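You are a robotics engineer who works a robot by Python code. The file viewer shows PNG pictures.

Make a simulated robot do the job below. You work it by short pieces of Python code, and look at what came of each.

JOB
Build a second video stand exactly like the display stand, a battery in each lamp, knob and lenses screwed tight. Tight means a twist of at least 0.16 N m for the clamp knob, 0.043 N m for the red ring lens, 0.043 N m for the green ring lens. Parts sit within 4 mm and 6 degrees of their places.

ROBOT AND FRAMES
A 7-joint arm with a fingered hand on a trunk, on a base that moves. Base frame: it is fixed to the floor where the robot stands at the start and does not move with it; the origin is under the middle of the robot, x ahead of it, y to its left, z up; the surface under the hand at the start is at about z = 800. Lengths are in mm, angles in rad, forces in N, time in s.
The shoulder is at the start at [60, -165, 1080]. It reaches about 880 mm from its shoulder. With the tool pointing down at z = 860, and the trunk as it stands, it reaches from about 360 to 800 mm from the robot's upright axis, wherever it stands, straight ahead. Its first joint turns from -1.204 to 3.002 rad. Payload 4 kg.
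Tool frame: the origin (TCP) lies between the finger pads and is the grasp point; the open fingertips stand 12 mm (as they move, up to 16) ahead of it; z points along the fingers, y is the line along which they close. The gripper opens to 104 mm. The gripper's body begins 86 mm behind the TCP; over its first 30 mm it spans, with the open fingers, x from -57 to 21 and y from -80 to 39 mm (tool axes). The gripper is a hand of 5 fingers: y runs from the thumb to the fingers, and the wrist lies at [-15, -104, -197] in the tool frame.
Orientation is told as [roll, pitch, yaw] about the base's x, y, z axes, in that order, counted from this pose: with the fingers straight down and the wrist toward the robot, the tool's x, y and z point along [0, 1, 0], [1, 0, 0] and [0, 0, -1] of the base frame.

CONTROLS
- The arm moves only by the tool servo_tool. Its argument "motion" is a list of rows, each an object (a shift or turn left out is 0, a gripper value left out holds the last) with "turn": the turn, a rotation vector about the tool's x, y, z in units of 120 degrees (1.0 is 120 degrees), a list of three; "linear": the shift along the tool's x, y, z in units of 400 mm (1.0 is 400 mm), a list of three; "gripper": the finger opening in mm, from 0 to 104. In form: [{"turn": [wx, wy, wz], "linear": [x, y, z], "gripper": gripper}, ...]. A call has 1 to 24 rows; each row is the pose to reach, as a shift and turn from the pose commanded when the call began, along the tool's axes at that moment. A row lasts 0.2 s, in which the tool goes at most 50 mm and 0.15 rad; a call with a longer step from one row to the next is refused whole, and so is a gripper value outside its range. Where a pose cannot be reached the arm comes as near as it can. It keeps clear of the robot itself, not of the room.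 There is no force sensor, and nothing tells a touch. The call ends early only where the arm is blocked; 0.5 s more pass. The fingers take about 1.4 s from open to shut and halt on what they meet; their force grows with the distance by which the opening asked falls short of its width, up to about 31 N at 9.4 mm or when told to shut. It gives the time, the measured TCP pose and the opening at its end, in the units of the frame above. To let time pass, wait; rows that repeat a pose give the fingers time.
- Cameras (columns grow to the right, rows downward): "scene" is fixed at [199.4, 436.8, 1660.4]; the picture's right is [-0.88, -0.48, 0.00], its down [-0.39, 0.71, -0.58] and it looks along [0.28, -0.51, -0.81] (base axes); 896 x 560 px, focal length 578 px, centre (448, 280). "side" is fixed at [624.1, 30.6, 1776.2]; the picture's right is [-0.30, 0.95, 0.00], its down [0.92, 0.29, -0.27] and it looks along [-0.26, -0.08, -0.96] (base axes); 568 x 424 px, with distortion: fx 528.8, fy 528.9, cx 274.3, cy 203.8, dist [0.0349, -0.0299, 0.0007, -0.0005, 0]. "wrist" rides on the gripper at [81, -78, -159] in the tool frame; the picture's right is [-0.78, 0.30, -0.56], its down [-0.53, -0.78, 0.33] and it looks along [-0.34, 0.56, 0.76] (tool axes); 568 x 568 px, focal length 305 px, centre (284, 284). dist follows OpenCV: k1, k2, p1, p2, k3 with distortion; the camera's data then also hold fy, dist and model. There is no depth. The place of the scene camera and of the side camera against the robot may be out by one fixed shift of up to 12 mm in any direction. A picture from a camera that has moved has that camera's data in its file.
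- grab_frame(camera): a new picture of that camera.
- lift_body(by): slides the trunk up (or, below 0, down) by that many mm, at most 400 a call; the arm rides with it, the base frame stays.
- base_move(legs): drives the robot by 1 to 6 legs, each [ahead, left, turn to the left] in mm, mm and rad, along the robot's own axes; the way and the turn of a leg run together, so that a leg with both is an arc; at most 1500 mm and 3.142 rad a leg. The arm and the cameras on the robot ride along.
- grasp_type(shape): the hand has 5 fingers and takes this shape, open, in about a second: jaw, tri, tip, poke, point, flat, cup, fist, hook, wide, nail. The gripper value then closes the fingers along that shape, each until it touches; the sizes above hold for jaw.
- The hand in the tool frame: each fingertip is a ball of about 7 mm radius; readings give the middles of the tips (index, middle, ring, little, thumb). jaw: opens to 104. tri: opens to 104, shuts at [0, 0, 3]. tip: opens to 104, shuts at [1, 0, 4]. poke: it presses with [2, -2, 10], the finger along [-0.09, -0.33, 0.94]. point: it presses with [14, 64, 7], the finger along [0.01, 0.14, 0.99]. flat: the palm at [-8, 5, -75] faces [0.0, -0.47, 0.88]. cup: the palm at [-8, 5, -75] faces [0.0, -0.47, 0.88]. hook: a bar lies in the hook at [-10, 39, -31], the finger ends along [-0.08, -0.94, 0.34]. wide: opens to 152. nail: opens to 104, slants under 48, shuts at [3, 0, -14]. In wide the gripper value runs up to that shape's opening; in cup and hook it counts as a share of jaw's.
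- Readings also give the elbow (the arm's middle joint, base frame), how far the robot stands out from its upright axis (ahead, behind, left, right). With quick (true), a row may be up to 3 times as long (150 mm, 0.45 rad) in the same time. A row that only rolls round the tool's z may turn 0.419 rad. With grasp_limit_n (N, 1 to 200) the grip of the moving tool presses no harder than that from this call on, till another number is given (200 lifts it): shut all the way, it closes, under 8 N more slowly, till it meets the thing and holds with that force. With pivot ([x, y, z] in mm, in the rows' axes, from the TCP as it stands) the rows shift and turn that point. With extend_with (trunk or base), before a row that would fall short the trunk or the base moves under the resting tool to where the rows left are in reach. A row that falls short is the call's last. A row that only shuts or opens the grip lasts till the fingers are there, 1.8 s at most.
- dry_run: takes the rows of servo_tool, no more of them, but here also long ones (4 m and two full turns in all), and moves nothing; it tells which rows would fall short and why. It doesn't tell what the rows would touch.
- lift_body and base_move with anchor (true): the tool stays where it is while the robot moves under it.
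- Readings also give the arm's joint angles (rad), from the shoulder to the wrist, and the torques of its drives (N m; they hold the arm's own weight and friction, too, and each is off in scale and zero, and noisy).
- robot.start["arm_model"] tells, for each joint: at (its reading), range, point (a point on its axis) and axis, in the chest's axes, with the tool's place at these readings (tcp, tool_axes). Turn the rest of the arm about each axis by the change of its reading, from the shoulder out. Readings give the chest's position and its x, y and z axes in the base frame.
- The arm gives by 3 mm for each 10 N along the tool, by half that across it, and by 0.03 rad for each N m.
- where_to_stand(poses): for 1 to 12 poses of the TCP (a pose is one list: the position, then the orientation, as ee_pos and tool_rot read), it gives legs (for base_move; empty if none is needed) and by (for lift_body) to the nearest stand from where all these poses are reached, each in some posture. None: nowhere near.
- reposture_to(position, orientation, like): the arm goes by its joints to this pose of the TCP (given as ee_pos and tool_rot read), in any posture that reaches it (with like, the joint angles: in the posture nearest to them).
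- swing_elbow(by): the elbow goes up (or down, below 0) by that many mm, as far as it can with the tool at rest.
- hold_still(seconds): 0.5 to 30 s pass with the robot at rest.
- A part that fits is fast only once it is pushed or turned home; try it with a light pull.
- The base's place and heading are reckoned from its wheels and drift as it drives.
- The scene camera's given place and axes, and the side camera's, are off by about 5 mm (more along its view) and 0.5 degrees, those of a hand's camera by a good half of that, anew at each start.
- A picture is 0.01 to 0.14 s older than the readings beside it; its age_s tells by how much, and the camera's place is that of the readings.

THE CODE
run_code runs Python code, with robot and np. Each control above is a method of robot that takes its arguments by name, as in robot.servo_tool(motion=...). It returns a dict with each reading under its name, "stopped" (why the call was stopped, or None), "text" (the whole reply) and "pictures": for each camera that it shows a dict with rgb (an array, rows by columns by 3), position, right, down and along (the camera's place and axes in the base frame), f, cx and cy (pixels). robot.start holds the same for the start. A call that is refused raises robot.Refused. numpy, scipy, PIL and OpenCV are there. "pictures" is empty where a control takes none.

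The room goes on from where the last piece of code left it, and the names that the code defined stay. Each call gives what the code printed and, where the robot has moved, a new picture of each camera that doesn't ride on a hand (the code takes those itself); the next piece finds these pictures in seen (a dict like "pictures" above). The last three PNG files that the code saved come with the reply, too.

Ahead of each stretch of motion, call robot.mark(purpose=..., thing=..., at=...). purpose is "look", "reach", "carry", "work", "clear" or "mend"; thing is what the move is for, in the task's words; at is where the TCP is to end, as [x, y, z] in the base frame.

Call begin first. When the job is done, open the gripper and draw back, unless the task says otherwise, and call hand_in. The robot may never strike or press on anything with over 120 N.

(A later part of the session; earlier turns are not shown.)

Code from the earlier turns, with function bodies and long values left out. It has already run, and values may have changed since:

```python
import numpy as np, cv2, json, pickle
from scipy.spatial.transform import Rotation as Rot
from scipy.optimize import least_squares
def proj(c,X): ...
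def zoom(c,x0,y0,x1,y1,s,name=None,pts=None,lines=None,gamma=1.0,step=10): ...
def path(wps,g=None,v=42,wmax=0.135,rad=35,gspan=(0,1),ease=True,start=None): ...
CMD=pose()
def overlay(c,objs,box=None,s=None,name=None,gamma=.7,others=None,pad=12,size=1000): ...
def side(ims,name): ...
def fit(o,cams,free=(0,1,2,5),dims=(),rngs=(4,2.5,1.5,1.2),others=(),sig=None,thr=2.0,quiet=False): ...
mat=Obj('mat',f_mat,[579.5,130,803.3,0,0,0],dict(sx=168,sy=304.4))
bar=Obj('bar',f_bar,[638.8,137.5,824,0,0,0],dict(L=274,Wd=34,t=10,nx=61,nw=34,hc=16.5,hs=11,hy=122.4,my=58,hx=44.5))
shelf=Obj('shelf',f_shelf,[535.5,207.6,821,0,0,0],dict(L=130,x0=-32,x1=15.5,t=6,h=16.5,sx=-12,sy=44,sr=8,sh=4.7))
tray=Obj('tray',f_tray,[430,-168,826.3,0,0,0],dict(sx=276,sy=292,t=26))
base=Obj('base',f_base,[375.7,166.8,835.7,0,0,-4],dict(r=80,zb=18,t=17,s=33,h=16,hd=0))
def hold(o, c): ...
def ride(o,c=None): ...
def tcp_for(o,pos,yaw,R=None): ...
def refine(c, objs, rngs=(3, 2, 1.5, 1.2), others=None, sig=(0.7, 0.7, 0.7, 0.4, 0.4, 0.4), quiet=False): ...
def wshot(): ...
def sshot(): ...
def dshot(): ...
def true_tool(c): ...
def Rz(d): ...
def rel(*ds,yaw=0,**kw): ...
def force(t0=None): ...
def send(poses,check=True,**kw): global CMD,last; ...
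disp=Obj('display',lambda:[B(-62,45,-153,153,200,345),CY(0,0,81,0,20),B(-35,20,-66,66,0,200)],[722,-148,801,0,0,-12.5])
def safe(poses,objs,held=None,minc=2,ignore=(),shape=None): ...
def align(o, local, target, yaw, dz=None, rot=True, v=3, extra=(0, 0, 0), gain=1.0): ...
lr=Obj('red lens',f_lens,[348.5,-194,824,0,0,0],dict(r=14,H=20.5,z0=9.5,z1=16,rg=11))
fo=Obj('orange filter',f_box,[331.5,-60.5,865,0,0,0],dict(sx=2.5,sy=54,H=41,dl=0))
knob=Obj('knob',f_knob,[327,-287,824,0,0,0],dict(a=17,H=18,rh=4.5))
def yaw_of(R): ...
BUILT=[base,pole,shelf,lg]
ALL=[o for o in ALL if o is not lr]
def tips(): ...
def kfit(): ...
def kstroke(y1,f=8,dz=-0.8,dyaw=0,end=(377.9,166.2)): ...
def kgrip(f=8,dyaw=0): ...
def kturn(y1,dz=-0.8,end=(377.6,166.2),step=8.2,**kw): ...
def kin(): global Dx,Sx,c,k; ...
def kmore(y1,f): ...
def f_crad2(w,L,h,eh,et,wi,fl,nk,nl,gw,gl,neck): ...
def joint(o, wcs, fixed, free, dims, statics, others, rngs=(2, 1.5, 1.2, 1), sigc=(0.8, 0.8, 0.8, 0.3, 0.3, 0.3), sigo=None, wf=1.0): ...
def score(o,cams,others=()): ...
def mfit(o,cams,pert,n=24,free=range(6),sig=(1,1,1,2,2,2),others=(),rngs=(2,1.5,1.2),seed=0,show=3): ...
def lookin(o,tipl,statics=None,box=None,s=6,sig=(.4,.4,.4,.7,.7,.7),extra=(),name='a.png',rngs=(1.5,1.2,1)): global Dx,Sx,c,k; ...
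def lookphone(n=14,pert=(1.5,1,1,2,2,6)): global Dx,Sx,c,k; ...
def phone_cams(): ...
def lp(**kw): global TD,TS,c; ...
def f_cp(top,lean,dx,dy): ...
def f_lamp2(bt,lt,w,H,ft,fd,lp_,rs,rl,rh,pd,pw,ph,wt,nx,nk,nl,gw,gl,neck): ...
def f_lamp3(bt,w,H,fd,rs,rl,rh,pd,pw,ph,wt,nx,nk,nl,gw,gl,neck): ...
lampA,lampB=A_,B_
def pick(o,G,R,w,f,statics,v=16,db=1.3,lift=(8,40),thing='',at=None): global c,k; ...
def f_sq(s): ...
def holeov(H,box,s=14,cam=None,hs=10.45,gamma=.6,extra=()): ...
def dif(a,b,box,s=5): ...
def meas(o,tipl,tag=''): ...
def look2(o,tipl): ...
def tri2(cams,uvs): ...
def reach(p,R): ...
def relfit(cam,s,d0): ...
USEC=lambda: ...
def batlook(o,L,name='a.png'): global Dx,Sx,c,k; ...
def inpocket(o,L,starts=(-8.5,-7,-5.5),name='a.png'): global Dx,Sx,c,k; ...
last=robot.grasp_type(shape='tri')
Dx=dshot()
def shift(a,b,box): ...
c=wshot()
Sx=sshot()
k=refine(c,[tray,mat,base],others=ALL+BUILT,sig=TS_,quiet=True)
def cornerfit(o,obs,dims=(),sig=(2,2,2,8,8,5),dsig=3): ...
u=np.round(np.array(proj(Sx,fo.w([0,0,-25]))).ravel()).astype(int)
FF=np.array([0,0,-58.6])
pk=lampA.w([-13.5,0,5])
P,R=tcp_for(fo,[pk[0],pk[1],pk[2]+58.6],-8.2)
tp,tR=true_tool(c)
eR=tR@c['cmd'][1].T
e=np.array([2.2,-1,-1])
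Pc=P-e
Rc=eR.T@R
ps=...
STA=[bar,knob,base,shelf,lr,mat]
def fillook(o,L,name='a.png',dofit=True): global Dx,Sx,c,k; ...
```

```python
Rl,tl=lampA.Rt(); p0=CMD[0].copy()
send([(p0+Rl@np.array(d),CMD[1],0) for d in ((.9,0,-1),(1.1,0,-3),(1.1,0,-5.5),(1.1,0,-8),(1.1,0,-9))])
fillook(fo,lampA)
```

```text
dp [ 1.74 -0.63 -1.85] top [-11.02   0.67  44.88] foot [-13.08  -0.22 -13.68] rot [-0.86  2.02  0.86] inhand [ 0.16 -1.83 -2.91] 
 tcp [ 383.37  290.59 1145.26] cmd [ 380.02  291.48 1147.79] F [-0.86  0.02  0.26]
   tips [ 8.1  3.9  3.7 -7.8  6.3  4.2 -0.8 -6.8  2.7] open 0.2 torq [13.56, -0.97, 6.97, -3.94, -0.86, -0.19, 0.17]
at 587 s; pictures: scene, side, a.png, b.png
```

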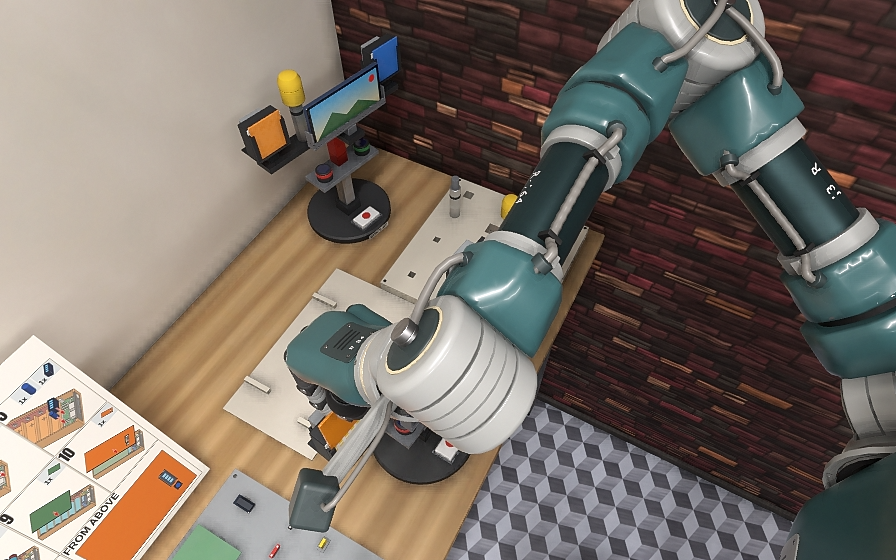

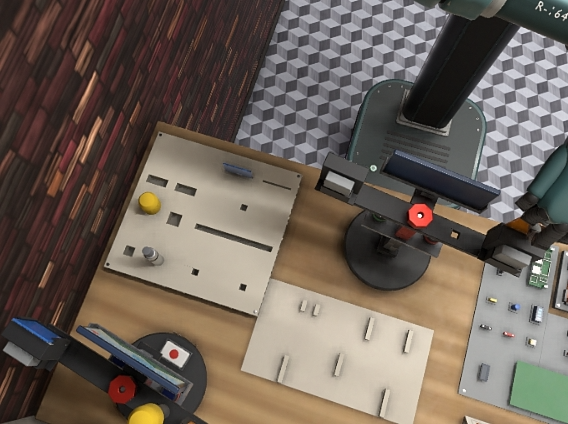

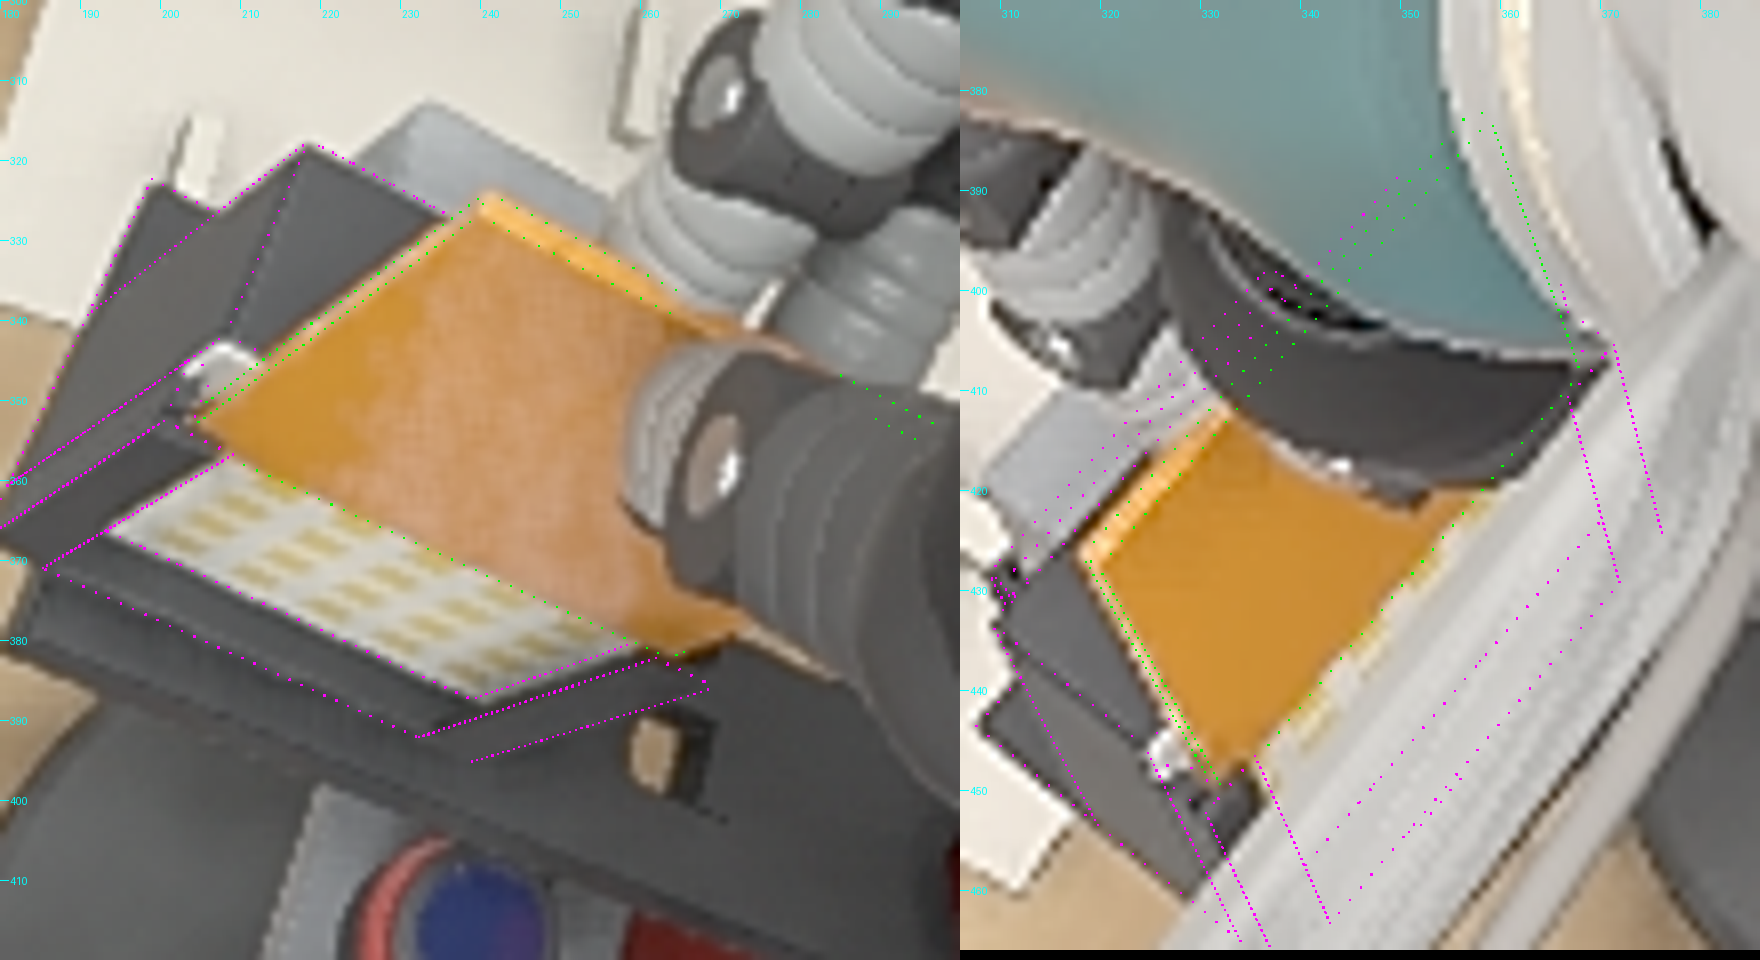

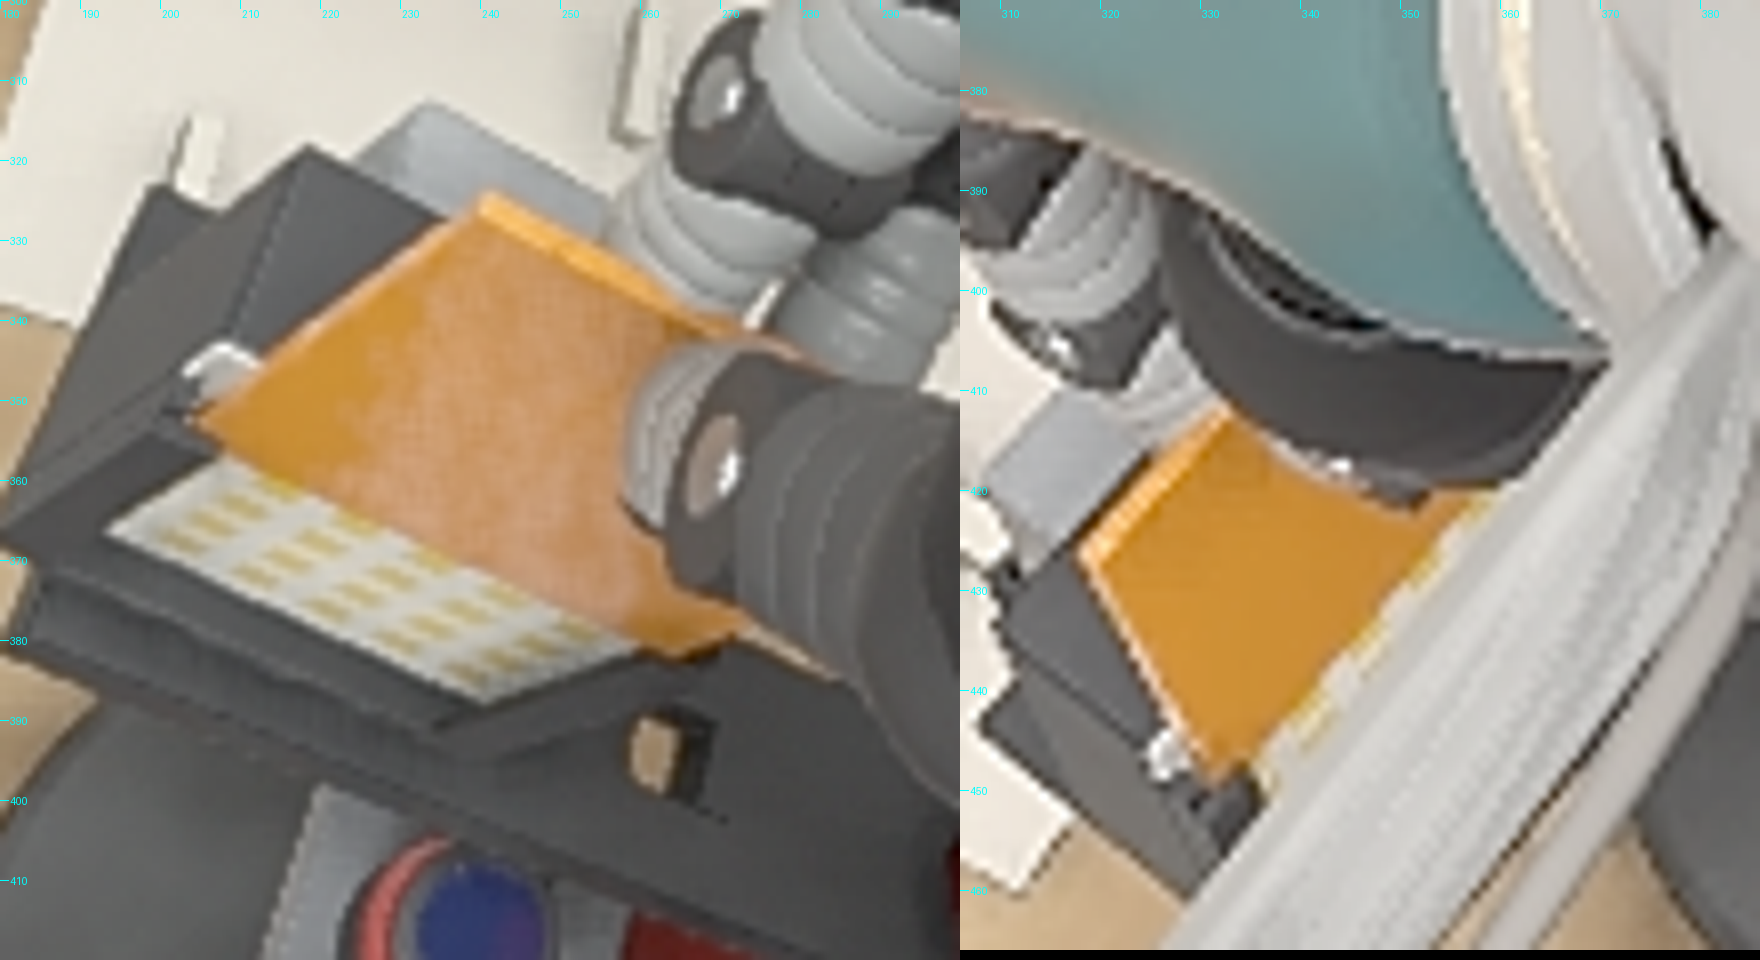

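```python
p0=CMD[0].copy()
send([(p0+Rl@np.array(d),CMD[1],0) for d in ((-.5,-.2,-2),(-1.0,-.4,-5.5),(-1.3,-.4,-9),(-1.4,-.4,-12),(-1.4,-.4,-13))])
fillook(fo,lampA)
```

```text
dp [-0.03 -0.42  0.41] top [-14.46   1.5   34.64] foot [-14.21   0.83 -23.96] rot [-0.66 -0.24  0.34] inhand [ 0.14 -2.1  -2.91] 
 tcp [ 380.42  291.87 1135.04] cmd [ 378.65  291.27 1134.78] F [-0.14  1.42 -0.36]
   tips [ 8.1  3.9  3.7 -7.8  6.3  4.2 -0.8 -6.8  2.7] open 0.2 torq [13.66, -0.23, 6.98, -3.71, -0.85, -0.17, 0.13]
at 589 s; pictures: scene, side, a.png, b.png
```

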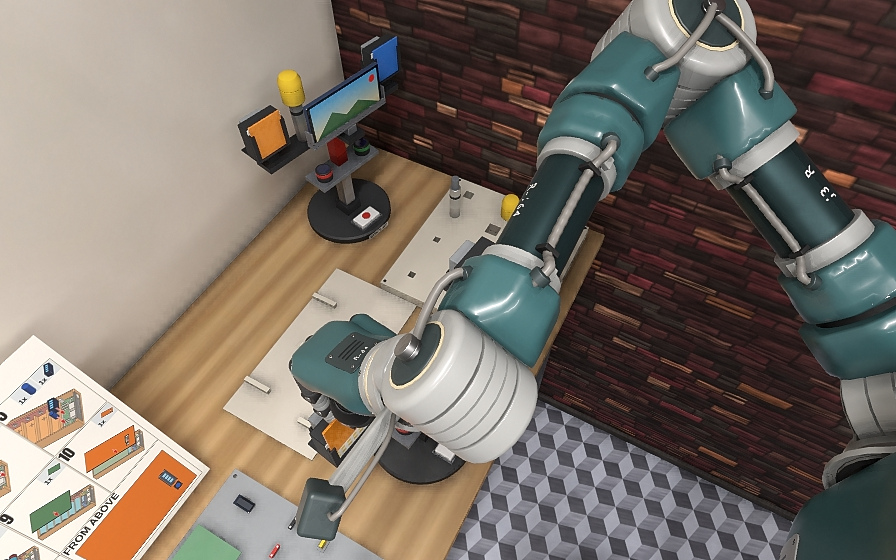

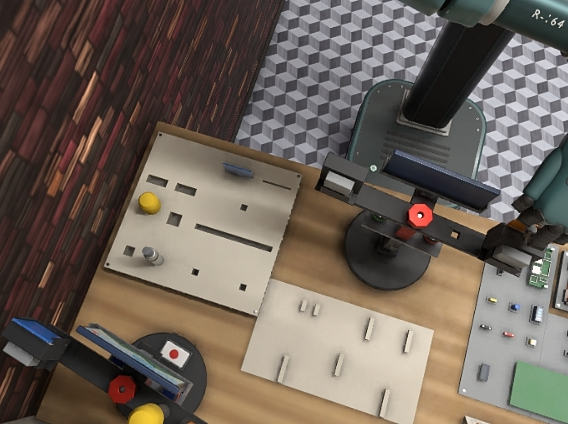

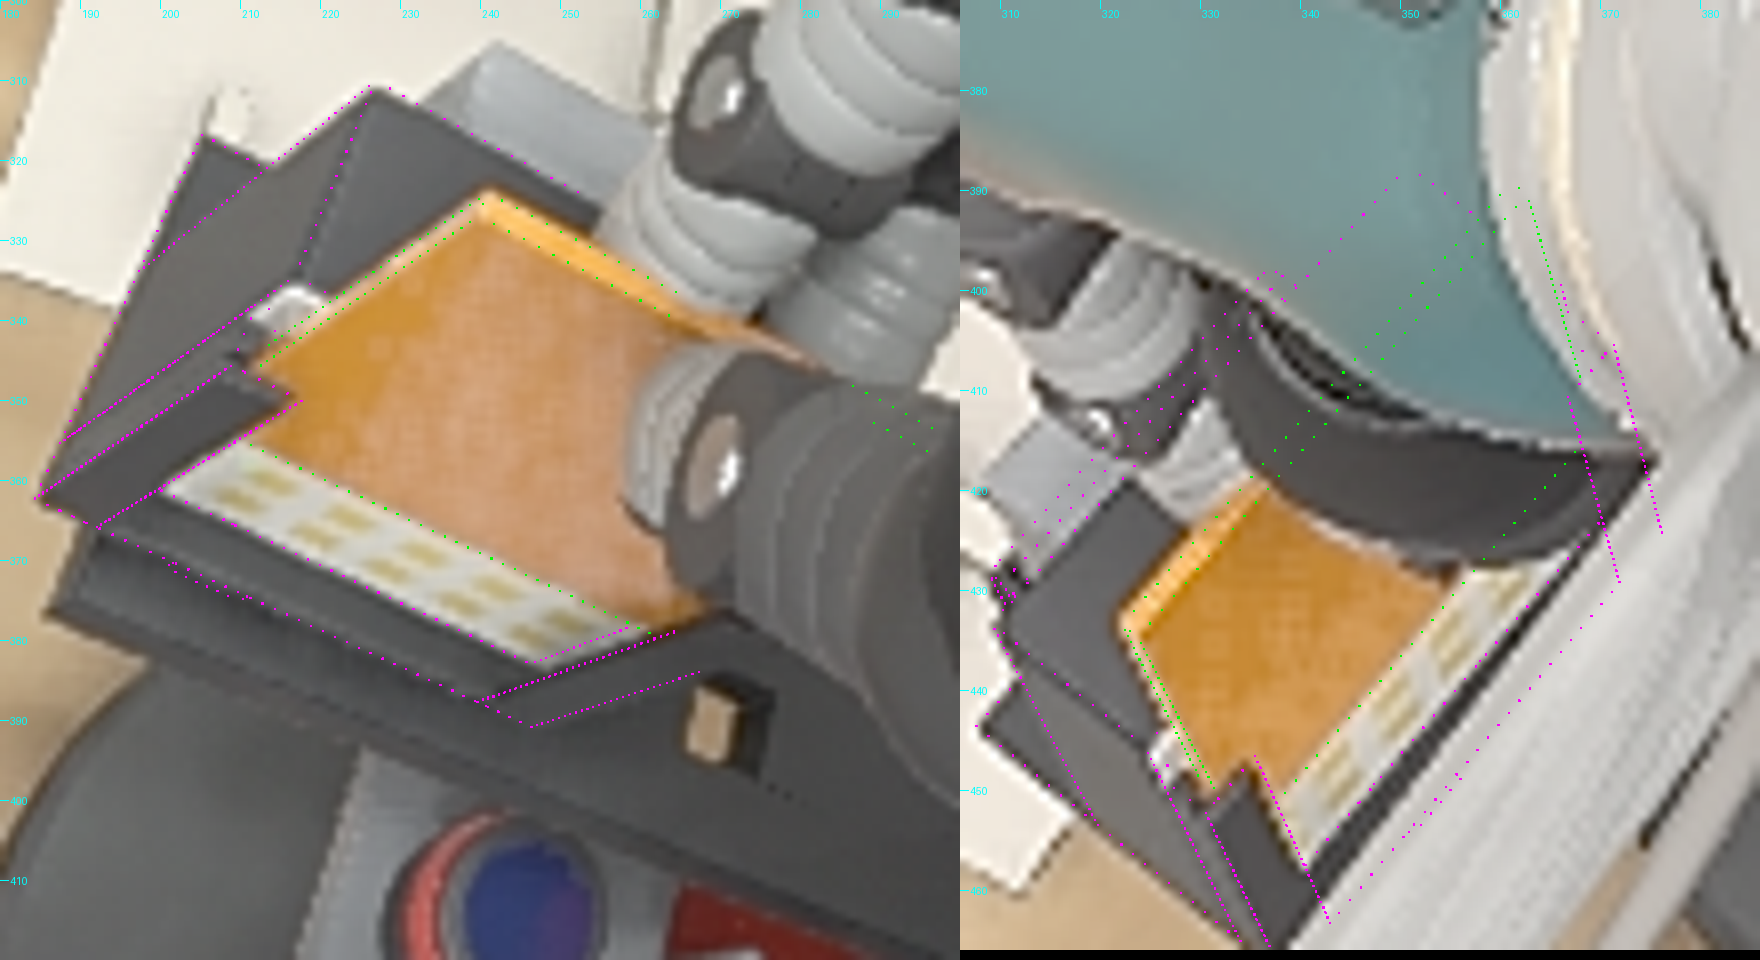

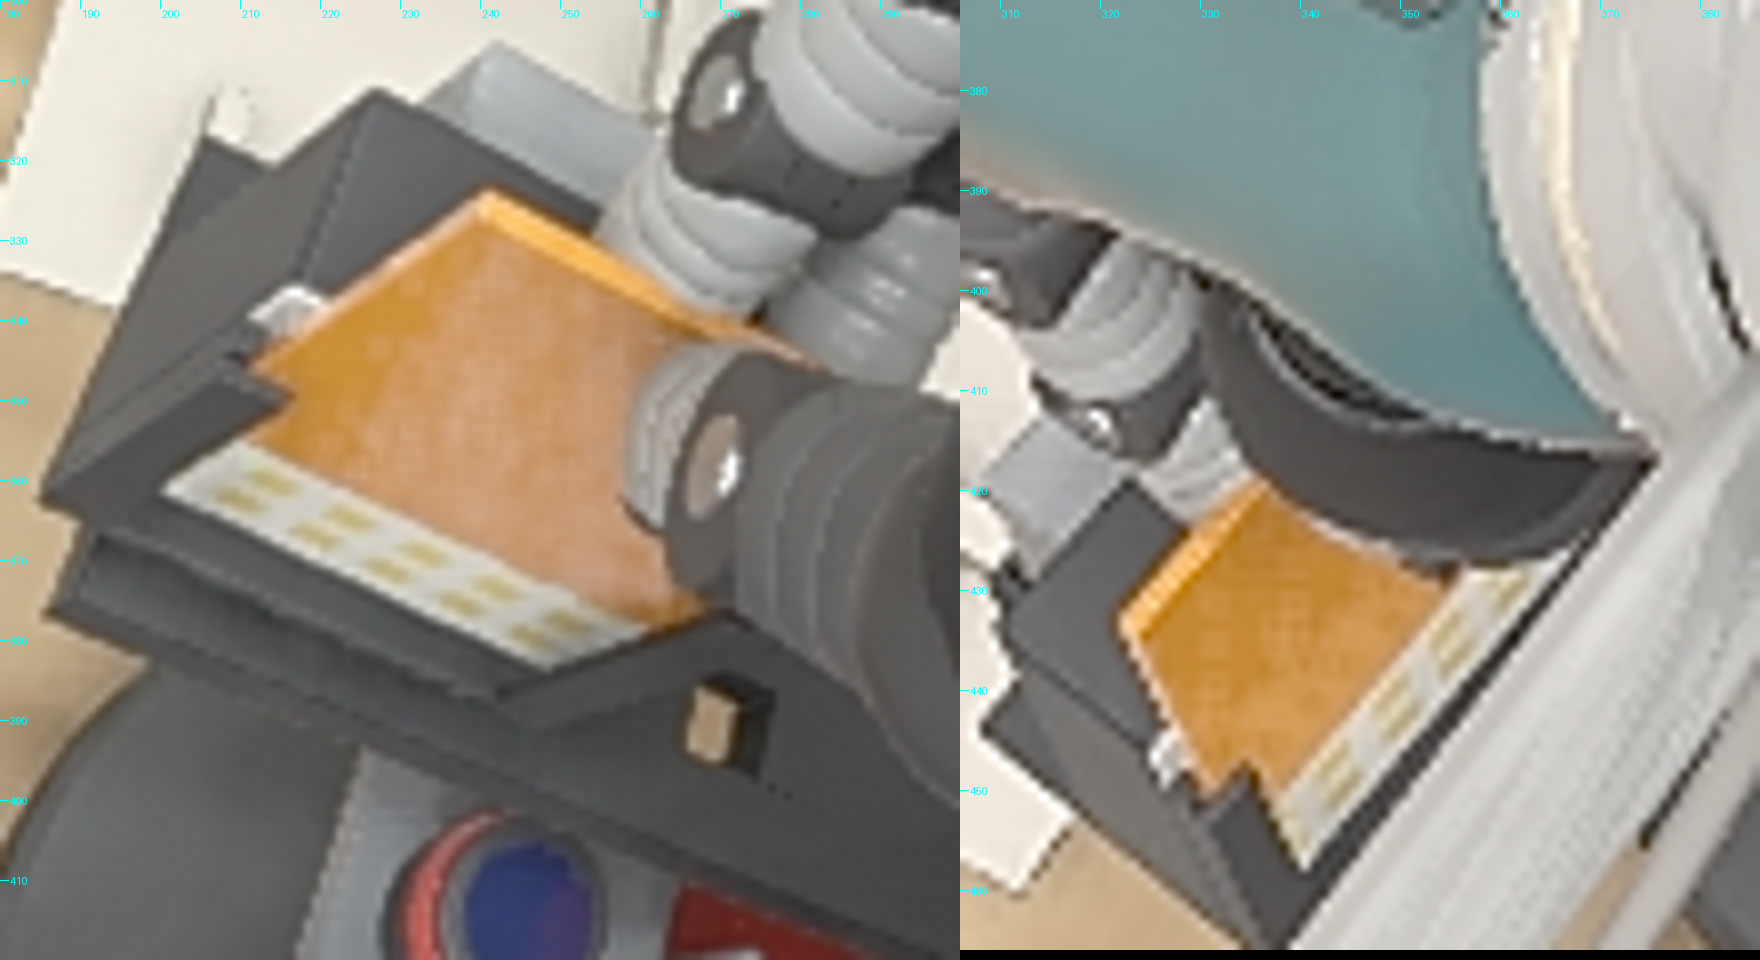

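```python
d=Rl@np.array([.9,-.7,0])
rel(d+[0,0,-7],d+[0,0,-20.3],v=4.5)
fillook(fo,lampA)
```

```text
t 590.2 pos [ 382.1  289.5 1115.2] rpy [  0.92  -4.81 -10.26] | meas-cmd [ 2.66 -0.95  0.71] [ 0.12  0.07 -0.13] | open 0.2 elbow [236.5, -21.1, 1361.9]
dp [ 0.88 -3.17 -3.03] top [-11.44  -3.78  11.41] foot [-11.98  -3.02 -47.18] rot [0.75 0.54 0.22] inhand [ 0.04 -2.32 -2.87] 
 tcp [ 382.99  286.27 1111.88] cmd [ 379.44  290.45 1114.49] F [ 0.83  3.82 -0.31]
   tips [ 8.1  3.9  3.7 -9.6  4.1  4.3 -0.3 -8.3  2.8] open 0.2 torq [13.63, 0.41, 6.21, -3.28, -0.93, -0.61, 0.14]
at 590 s; pictures: scene, side, a.png, b.png
```

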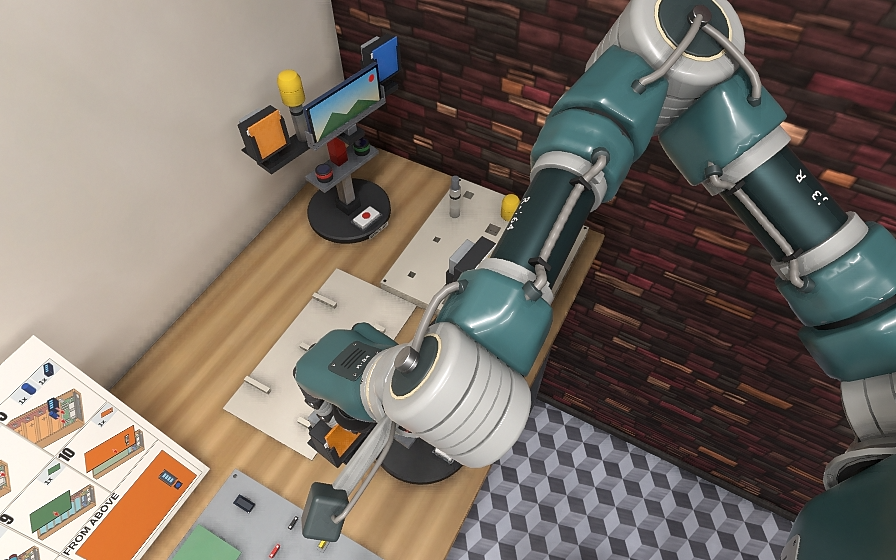

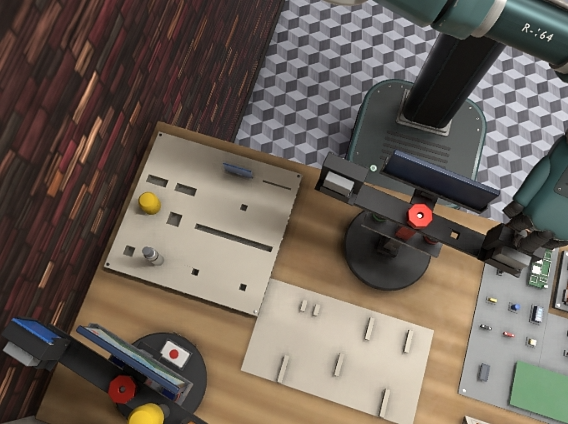

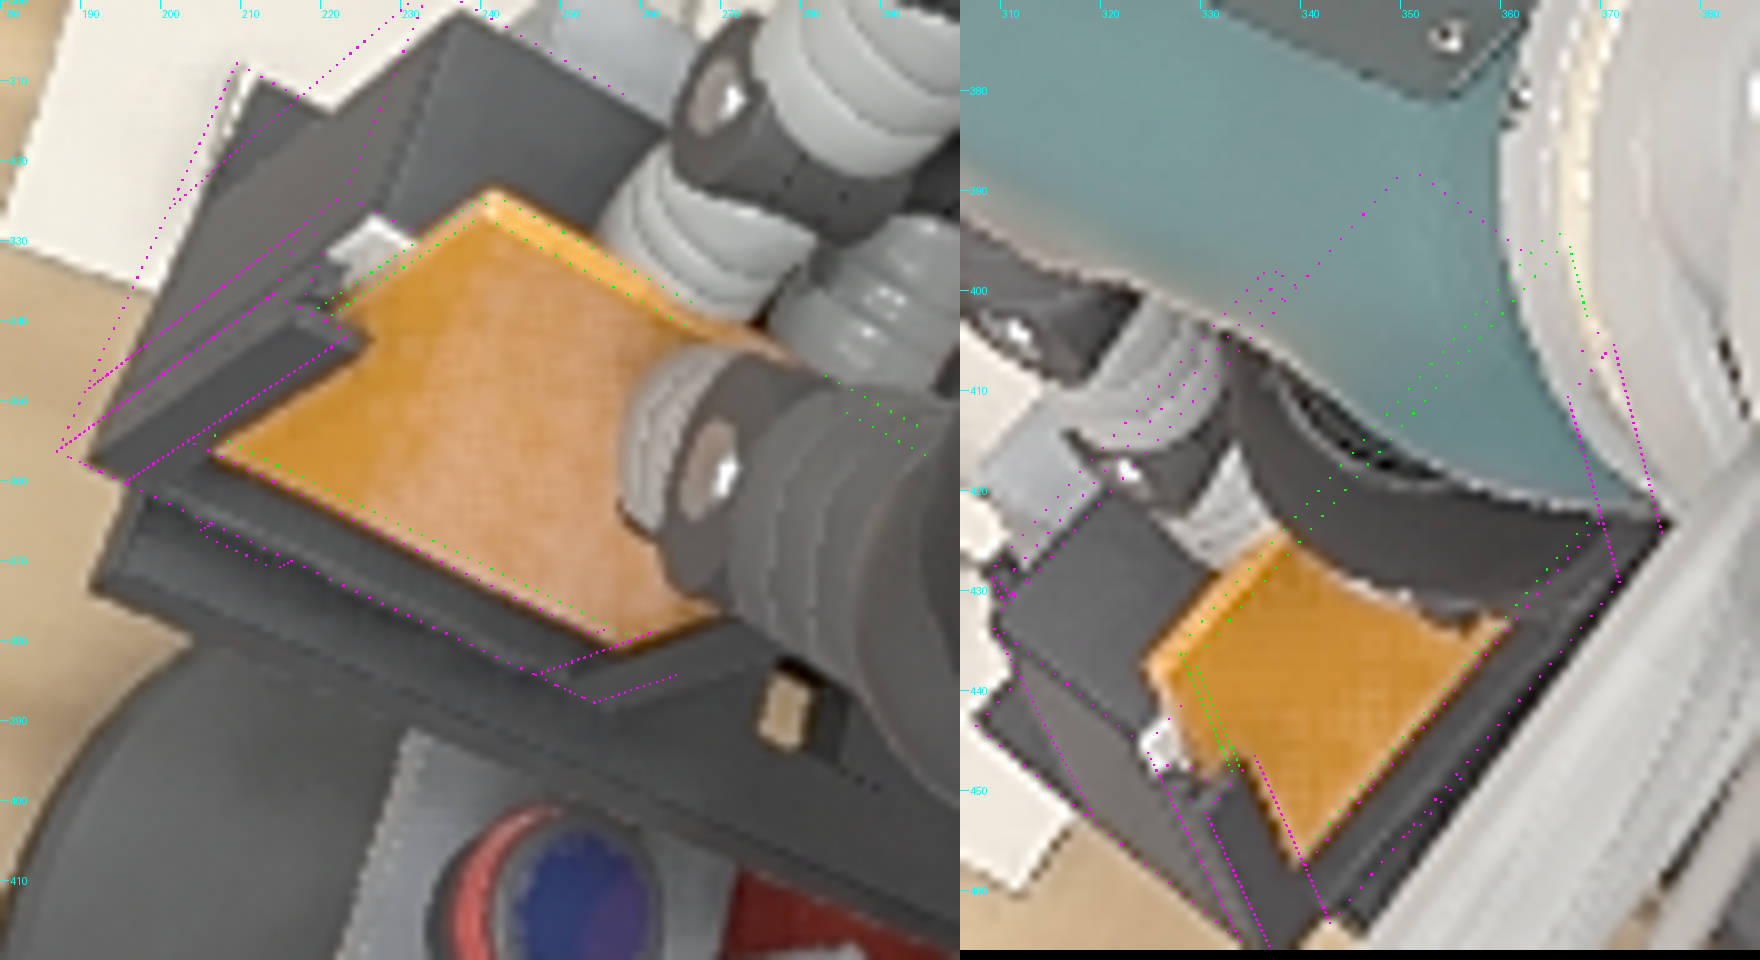

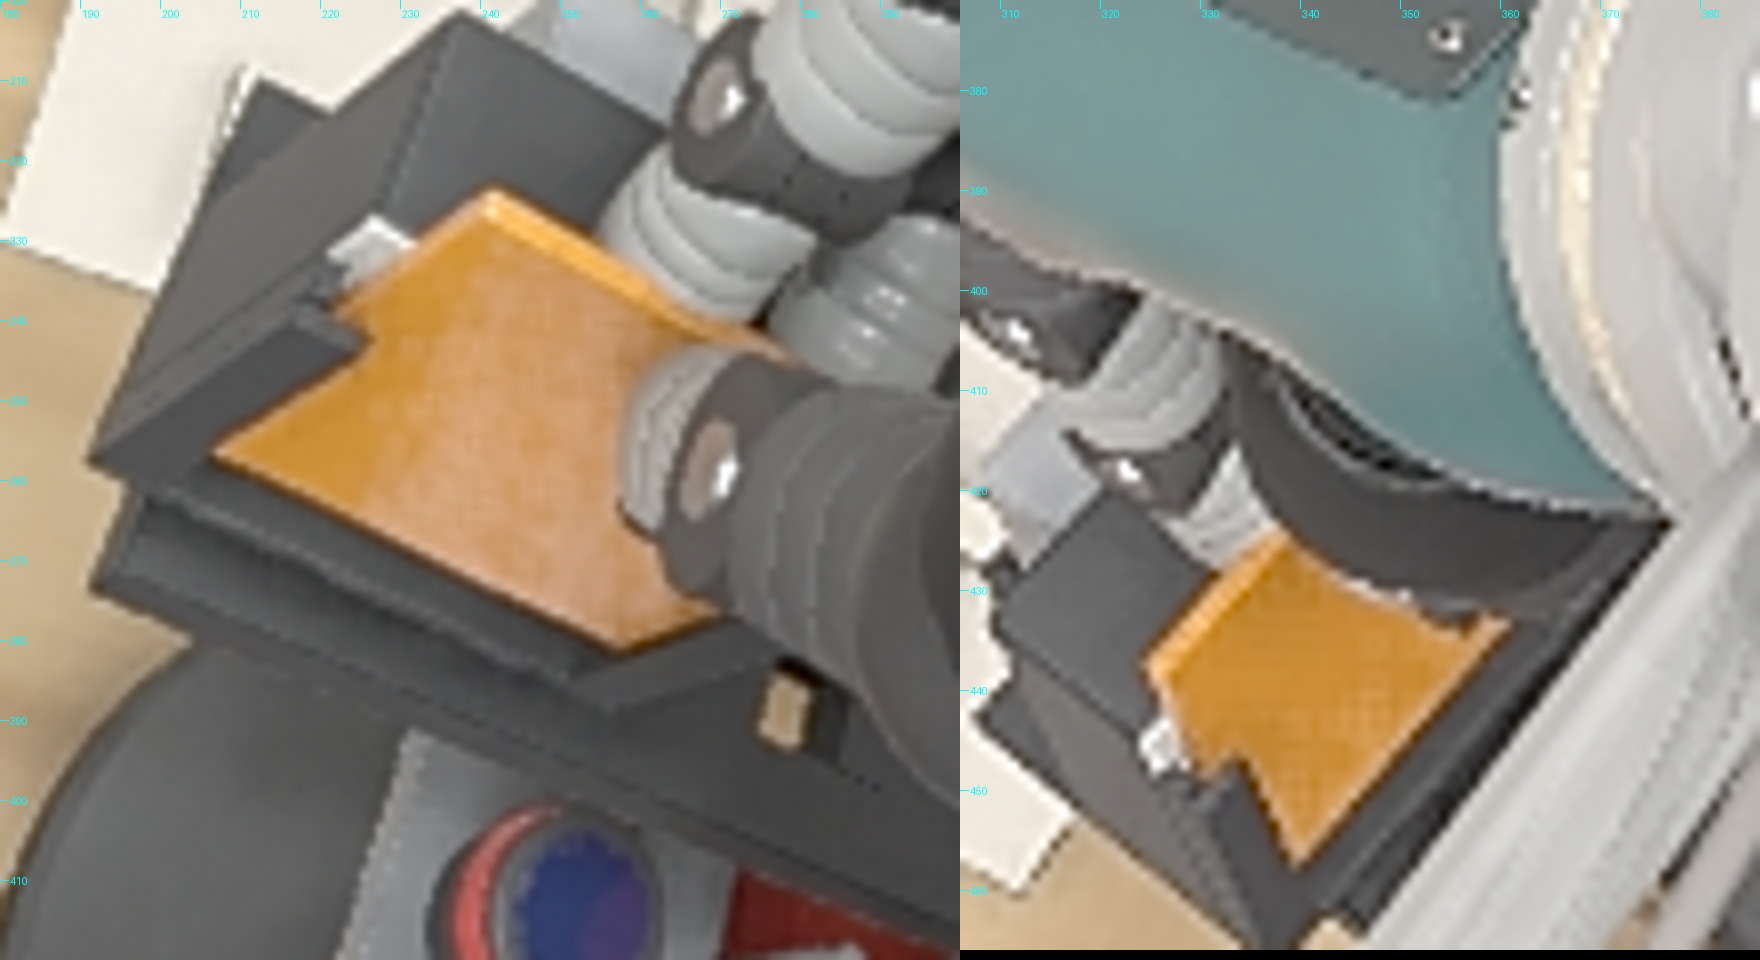

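```python
send([(CMD[0],CMD[1],16)]); tips()
def inslot(o,L,starts=(3,),name='a.png'):
    global c,k,Sx,Dx
    c=wshot(); Sx=sshot(); Sx['cam']='scene'; Dx=dshot(); Dx['cam']='side'
    oth=BUILT+[o,tray,mat]; Rl,tl=L.Rt(); o.set(Rl,L.w([-12.9,0,starts[0]]))
    best=None
    k=refine(c,[L]+STA,rngs=(4,3,2,1.5,1.2,1),others=oth,quiet=True)
    for dz in starts:
        o.set(Rl,L.w([-12.9,0,dz])); fit(o,[k]+USEC(),free=range(6),rngs=(2,1.5,1.2,1),sig=[.5,.5,2,.7,.7,.7],others=BUILT+[o],quiet=True)
        print('top',Rl.T@(o.pose[:3]-tl),'rot',np.degrees(Rot.from_matrix(Rl.T@o.Rt()[0]).as_rotvec()))
    tt=true_tool(c); print('dp',c['dp'][:3],'tcp local',Rl.T@(tt[0]-tl),'cmd',CMD[0],'F',force())
    u=np.round(np.array(proj(Sx,L.w([-12,0,-10]))).ravel()).astype(int)
    side([overlay(k,[o,L],(180,290,300,410),8,gamma=.65),overlay(Sx,[o,L],(u[0]-40,u[1]-50,u[0]+40,u[1]+45),10,gamma=.65)],name)
    return Rl.T@(tt[0]-tl)
inslot(fo,lampA)
```

```text
tips [  9.7  15.4   4.3  -8.9  14.9   4.5   0.6 -15.6   3.1] open 16.2 torq [14.22, -1.25, 7.23, -3.31, -0.81, -0.26, 0.15]
top [-12.84   0.21   4.02] rot [-0.71  0.91  0.01]
dp [ 0.62 -0.22 -0.24] tcp local [-8.83 -1.28 10.8 ] cmd [ 379.44  290.45 1114.49] F [ 1.42  0.44 -1.3 ]
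at 592 s; pictures: scene, side, a.png
```

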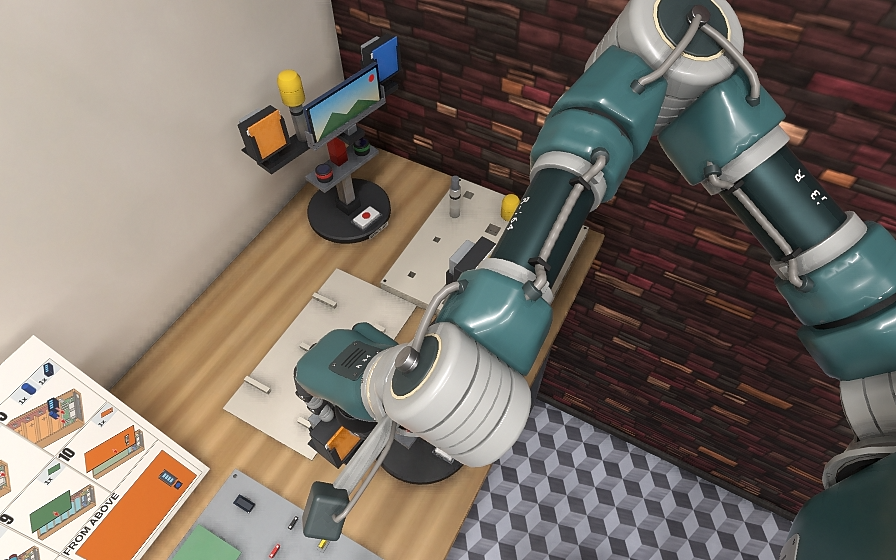

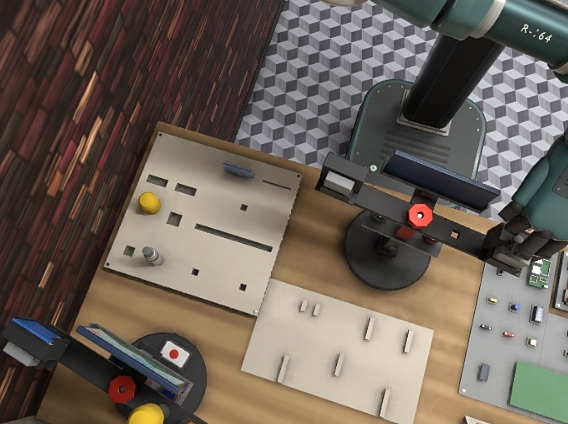

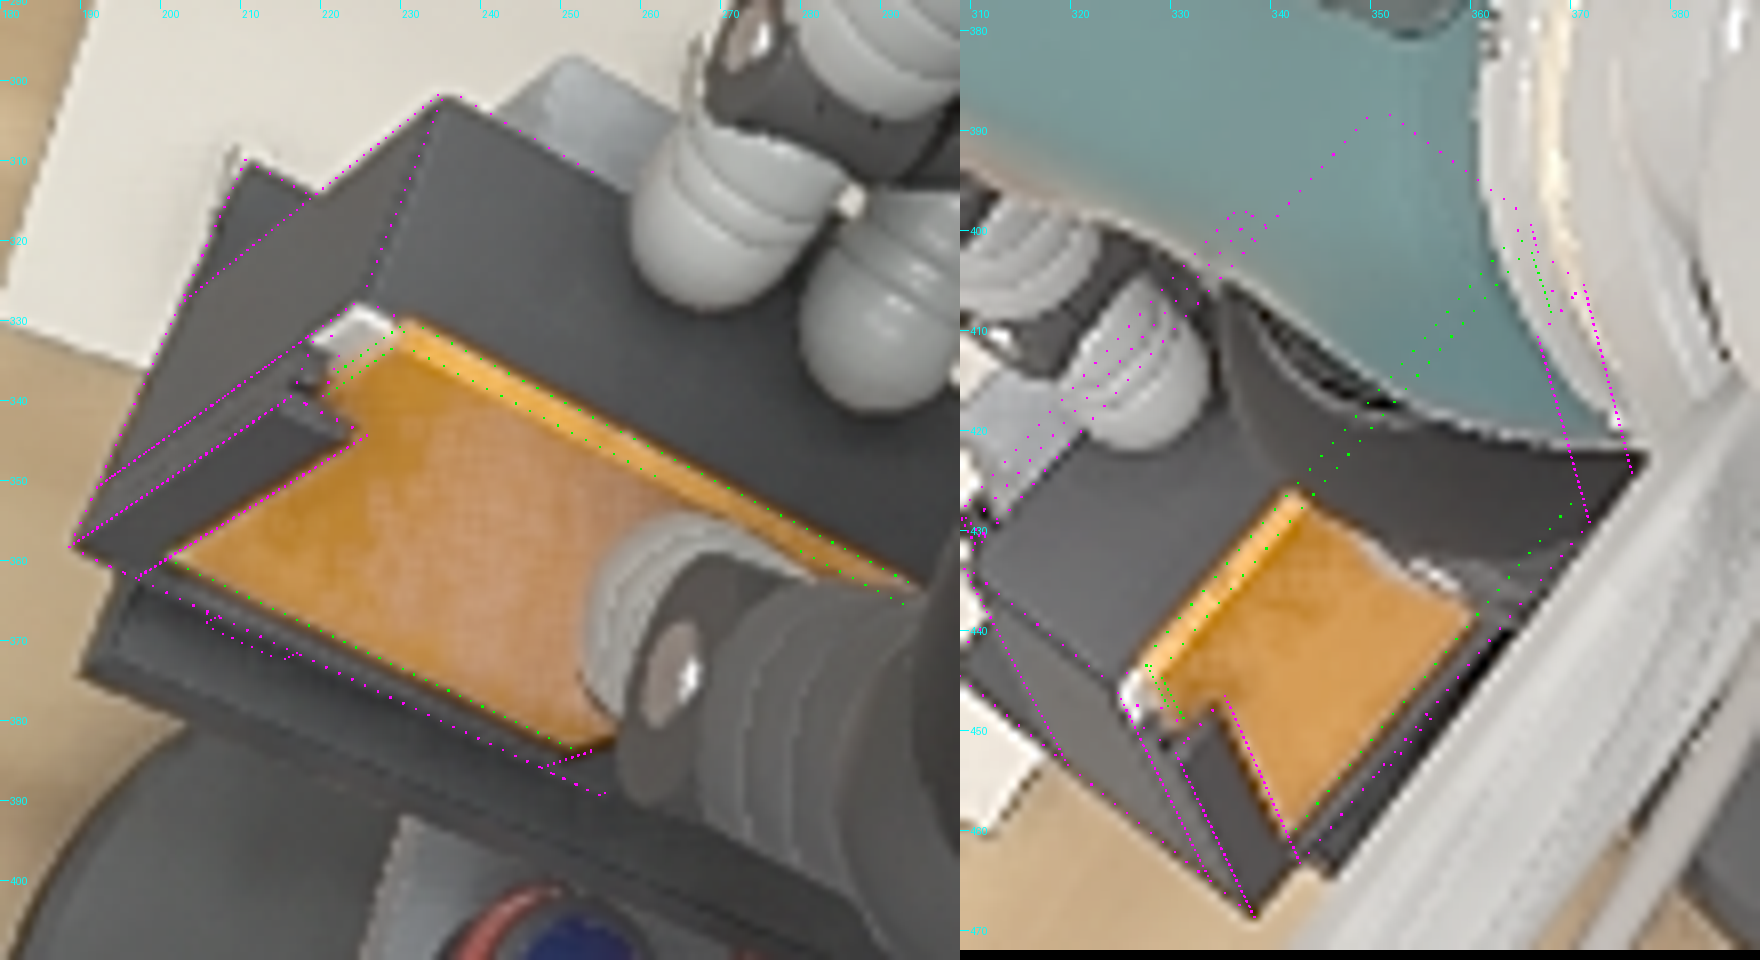

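```python
robot.mark(purpose='work',thing='orange filter',at=[365.0,292.0,1116.0])
Rl,tl=lampA.Rt(); tp,tR=true_tool(c)
ft=np.array(last['fingertips'][:2]).mean(0); fl=Rl.T@(tp+tR@ft-tl); print(fl)
dx=-12.9-fl[0]; dy=-fl[1]; zc=4.0+7-fl[2]; print(dx,dy,zc)
rel(Rl@[dx*.15,0,zc+3.5],Rl@[dx,dy,zc+3.5],Rl@[dx,dy,zc+2],v=7,rad=3)
t=inslot(fo,lampA,name='b.png'); tp,tR=true_tool(c); fl=Rl.T@(tp+tR@ft-tl); print('fingers',fl)
dx=-12.9-fl[0]; zc=4.0+7-fl[2]
assert abs(dx)<4 and -6<zc<1
dx=dx if abs(dx)>.7 else 0
rel(Rl@[dx,0,zc+.7],Rl@[dx,0,zc-6.5],v=3); tips()
t=inslot(fo,lampA); tp,tR=true_tool(c); ft=np.array(last['fingertips'][:2]).mean(0); print('fingers',Rl.T@(tp+tR@ft-tl))
```

```text
[ 6.62 -1.34  7.61]
-19.522779593652587 1.344638930642241 3.3853104953565465
 t 593.2 pos [ 361.4  294.8 1120. ] rpy [  0.8   -4.87 -10.2 ] | meas-cmd [1.12 0.23 0.23] [-0.01  0.03 -0.08] | open 16.9 elbow [234.3, -13.9, 1366.9]
top [-12.97   0.11   4.52] rot [-1.23  1.06 -0.54]
dp [0.64 0.04 1.15] tcp local [-30.53   1.39  17.71] cmd [ 360.28  294.57 1119.77] F [1.07 0.53 0.27]
fingers [-15.07   1.33  14.57]
 t 594.7 pos [ 365.5  294.7 1115.9] rpy [  1.15  -5.44 -10.31] | meas-cmd [3.03 0.45 6.19] [ 0.23 -0.59 -0.17] | open 17.9 elbow [236.0, -13.9, 1366.6]
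   tips [  7.9  14.5   3.4  -8.5  13.7   3.2   0.6 -15.6   3.1] open 17.9 torq [8.66, -0.57, 2.3, -1.71, 0.86, -0.38, -0.1]
top [-12.89   0.49   4.76] rot [-0.38  1.36  0.18]
dp [ 0.73 -1.11 -1.44] tcp local [-26.08   0.83  11.97] cmd [ 362.47  294.25 1109.71] F [ 0.9   4.34 11.5 ]
fingers [-11.76   0.12   9.94]
at 595 s; pictures: scene, side, b.png, a.png
```

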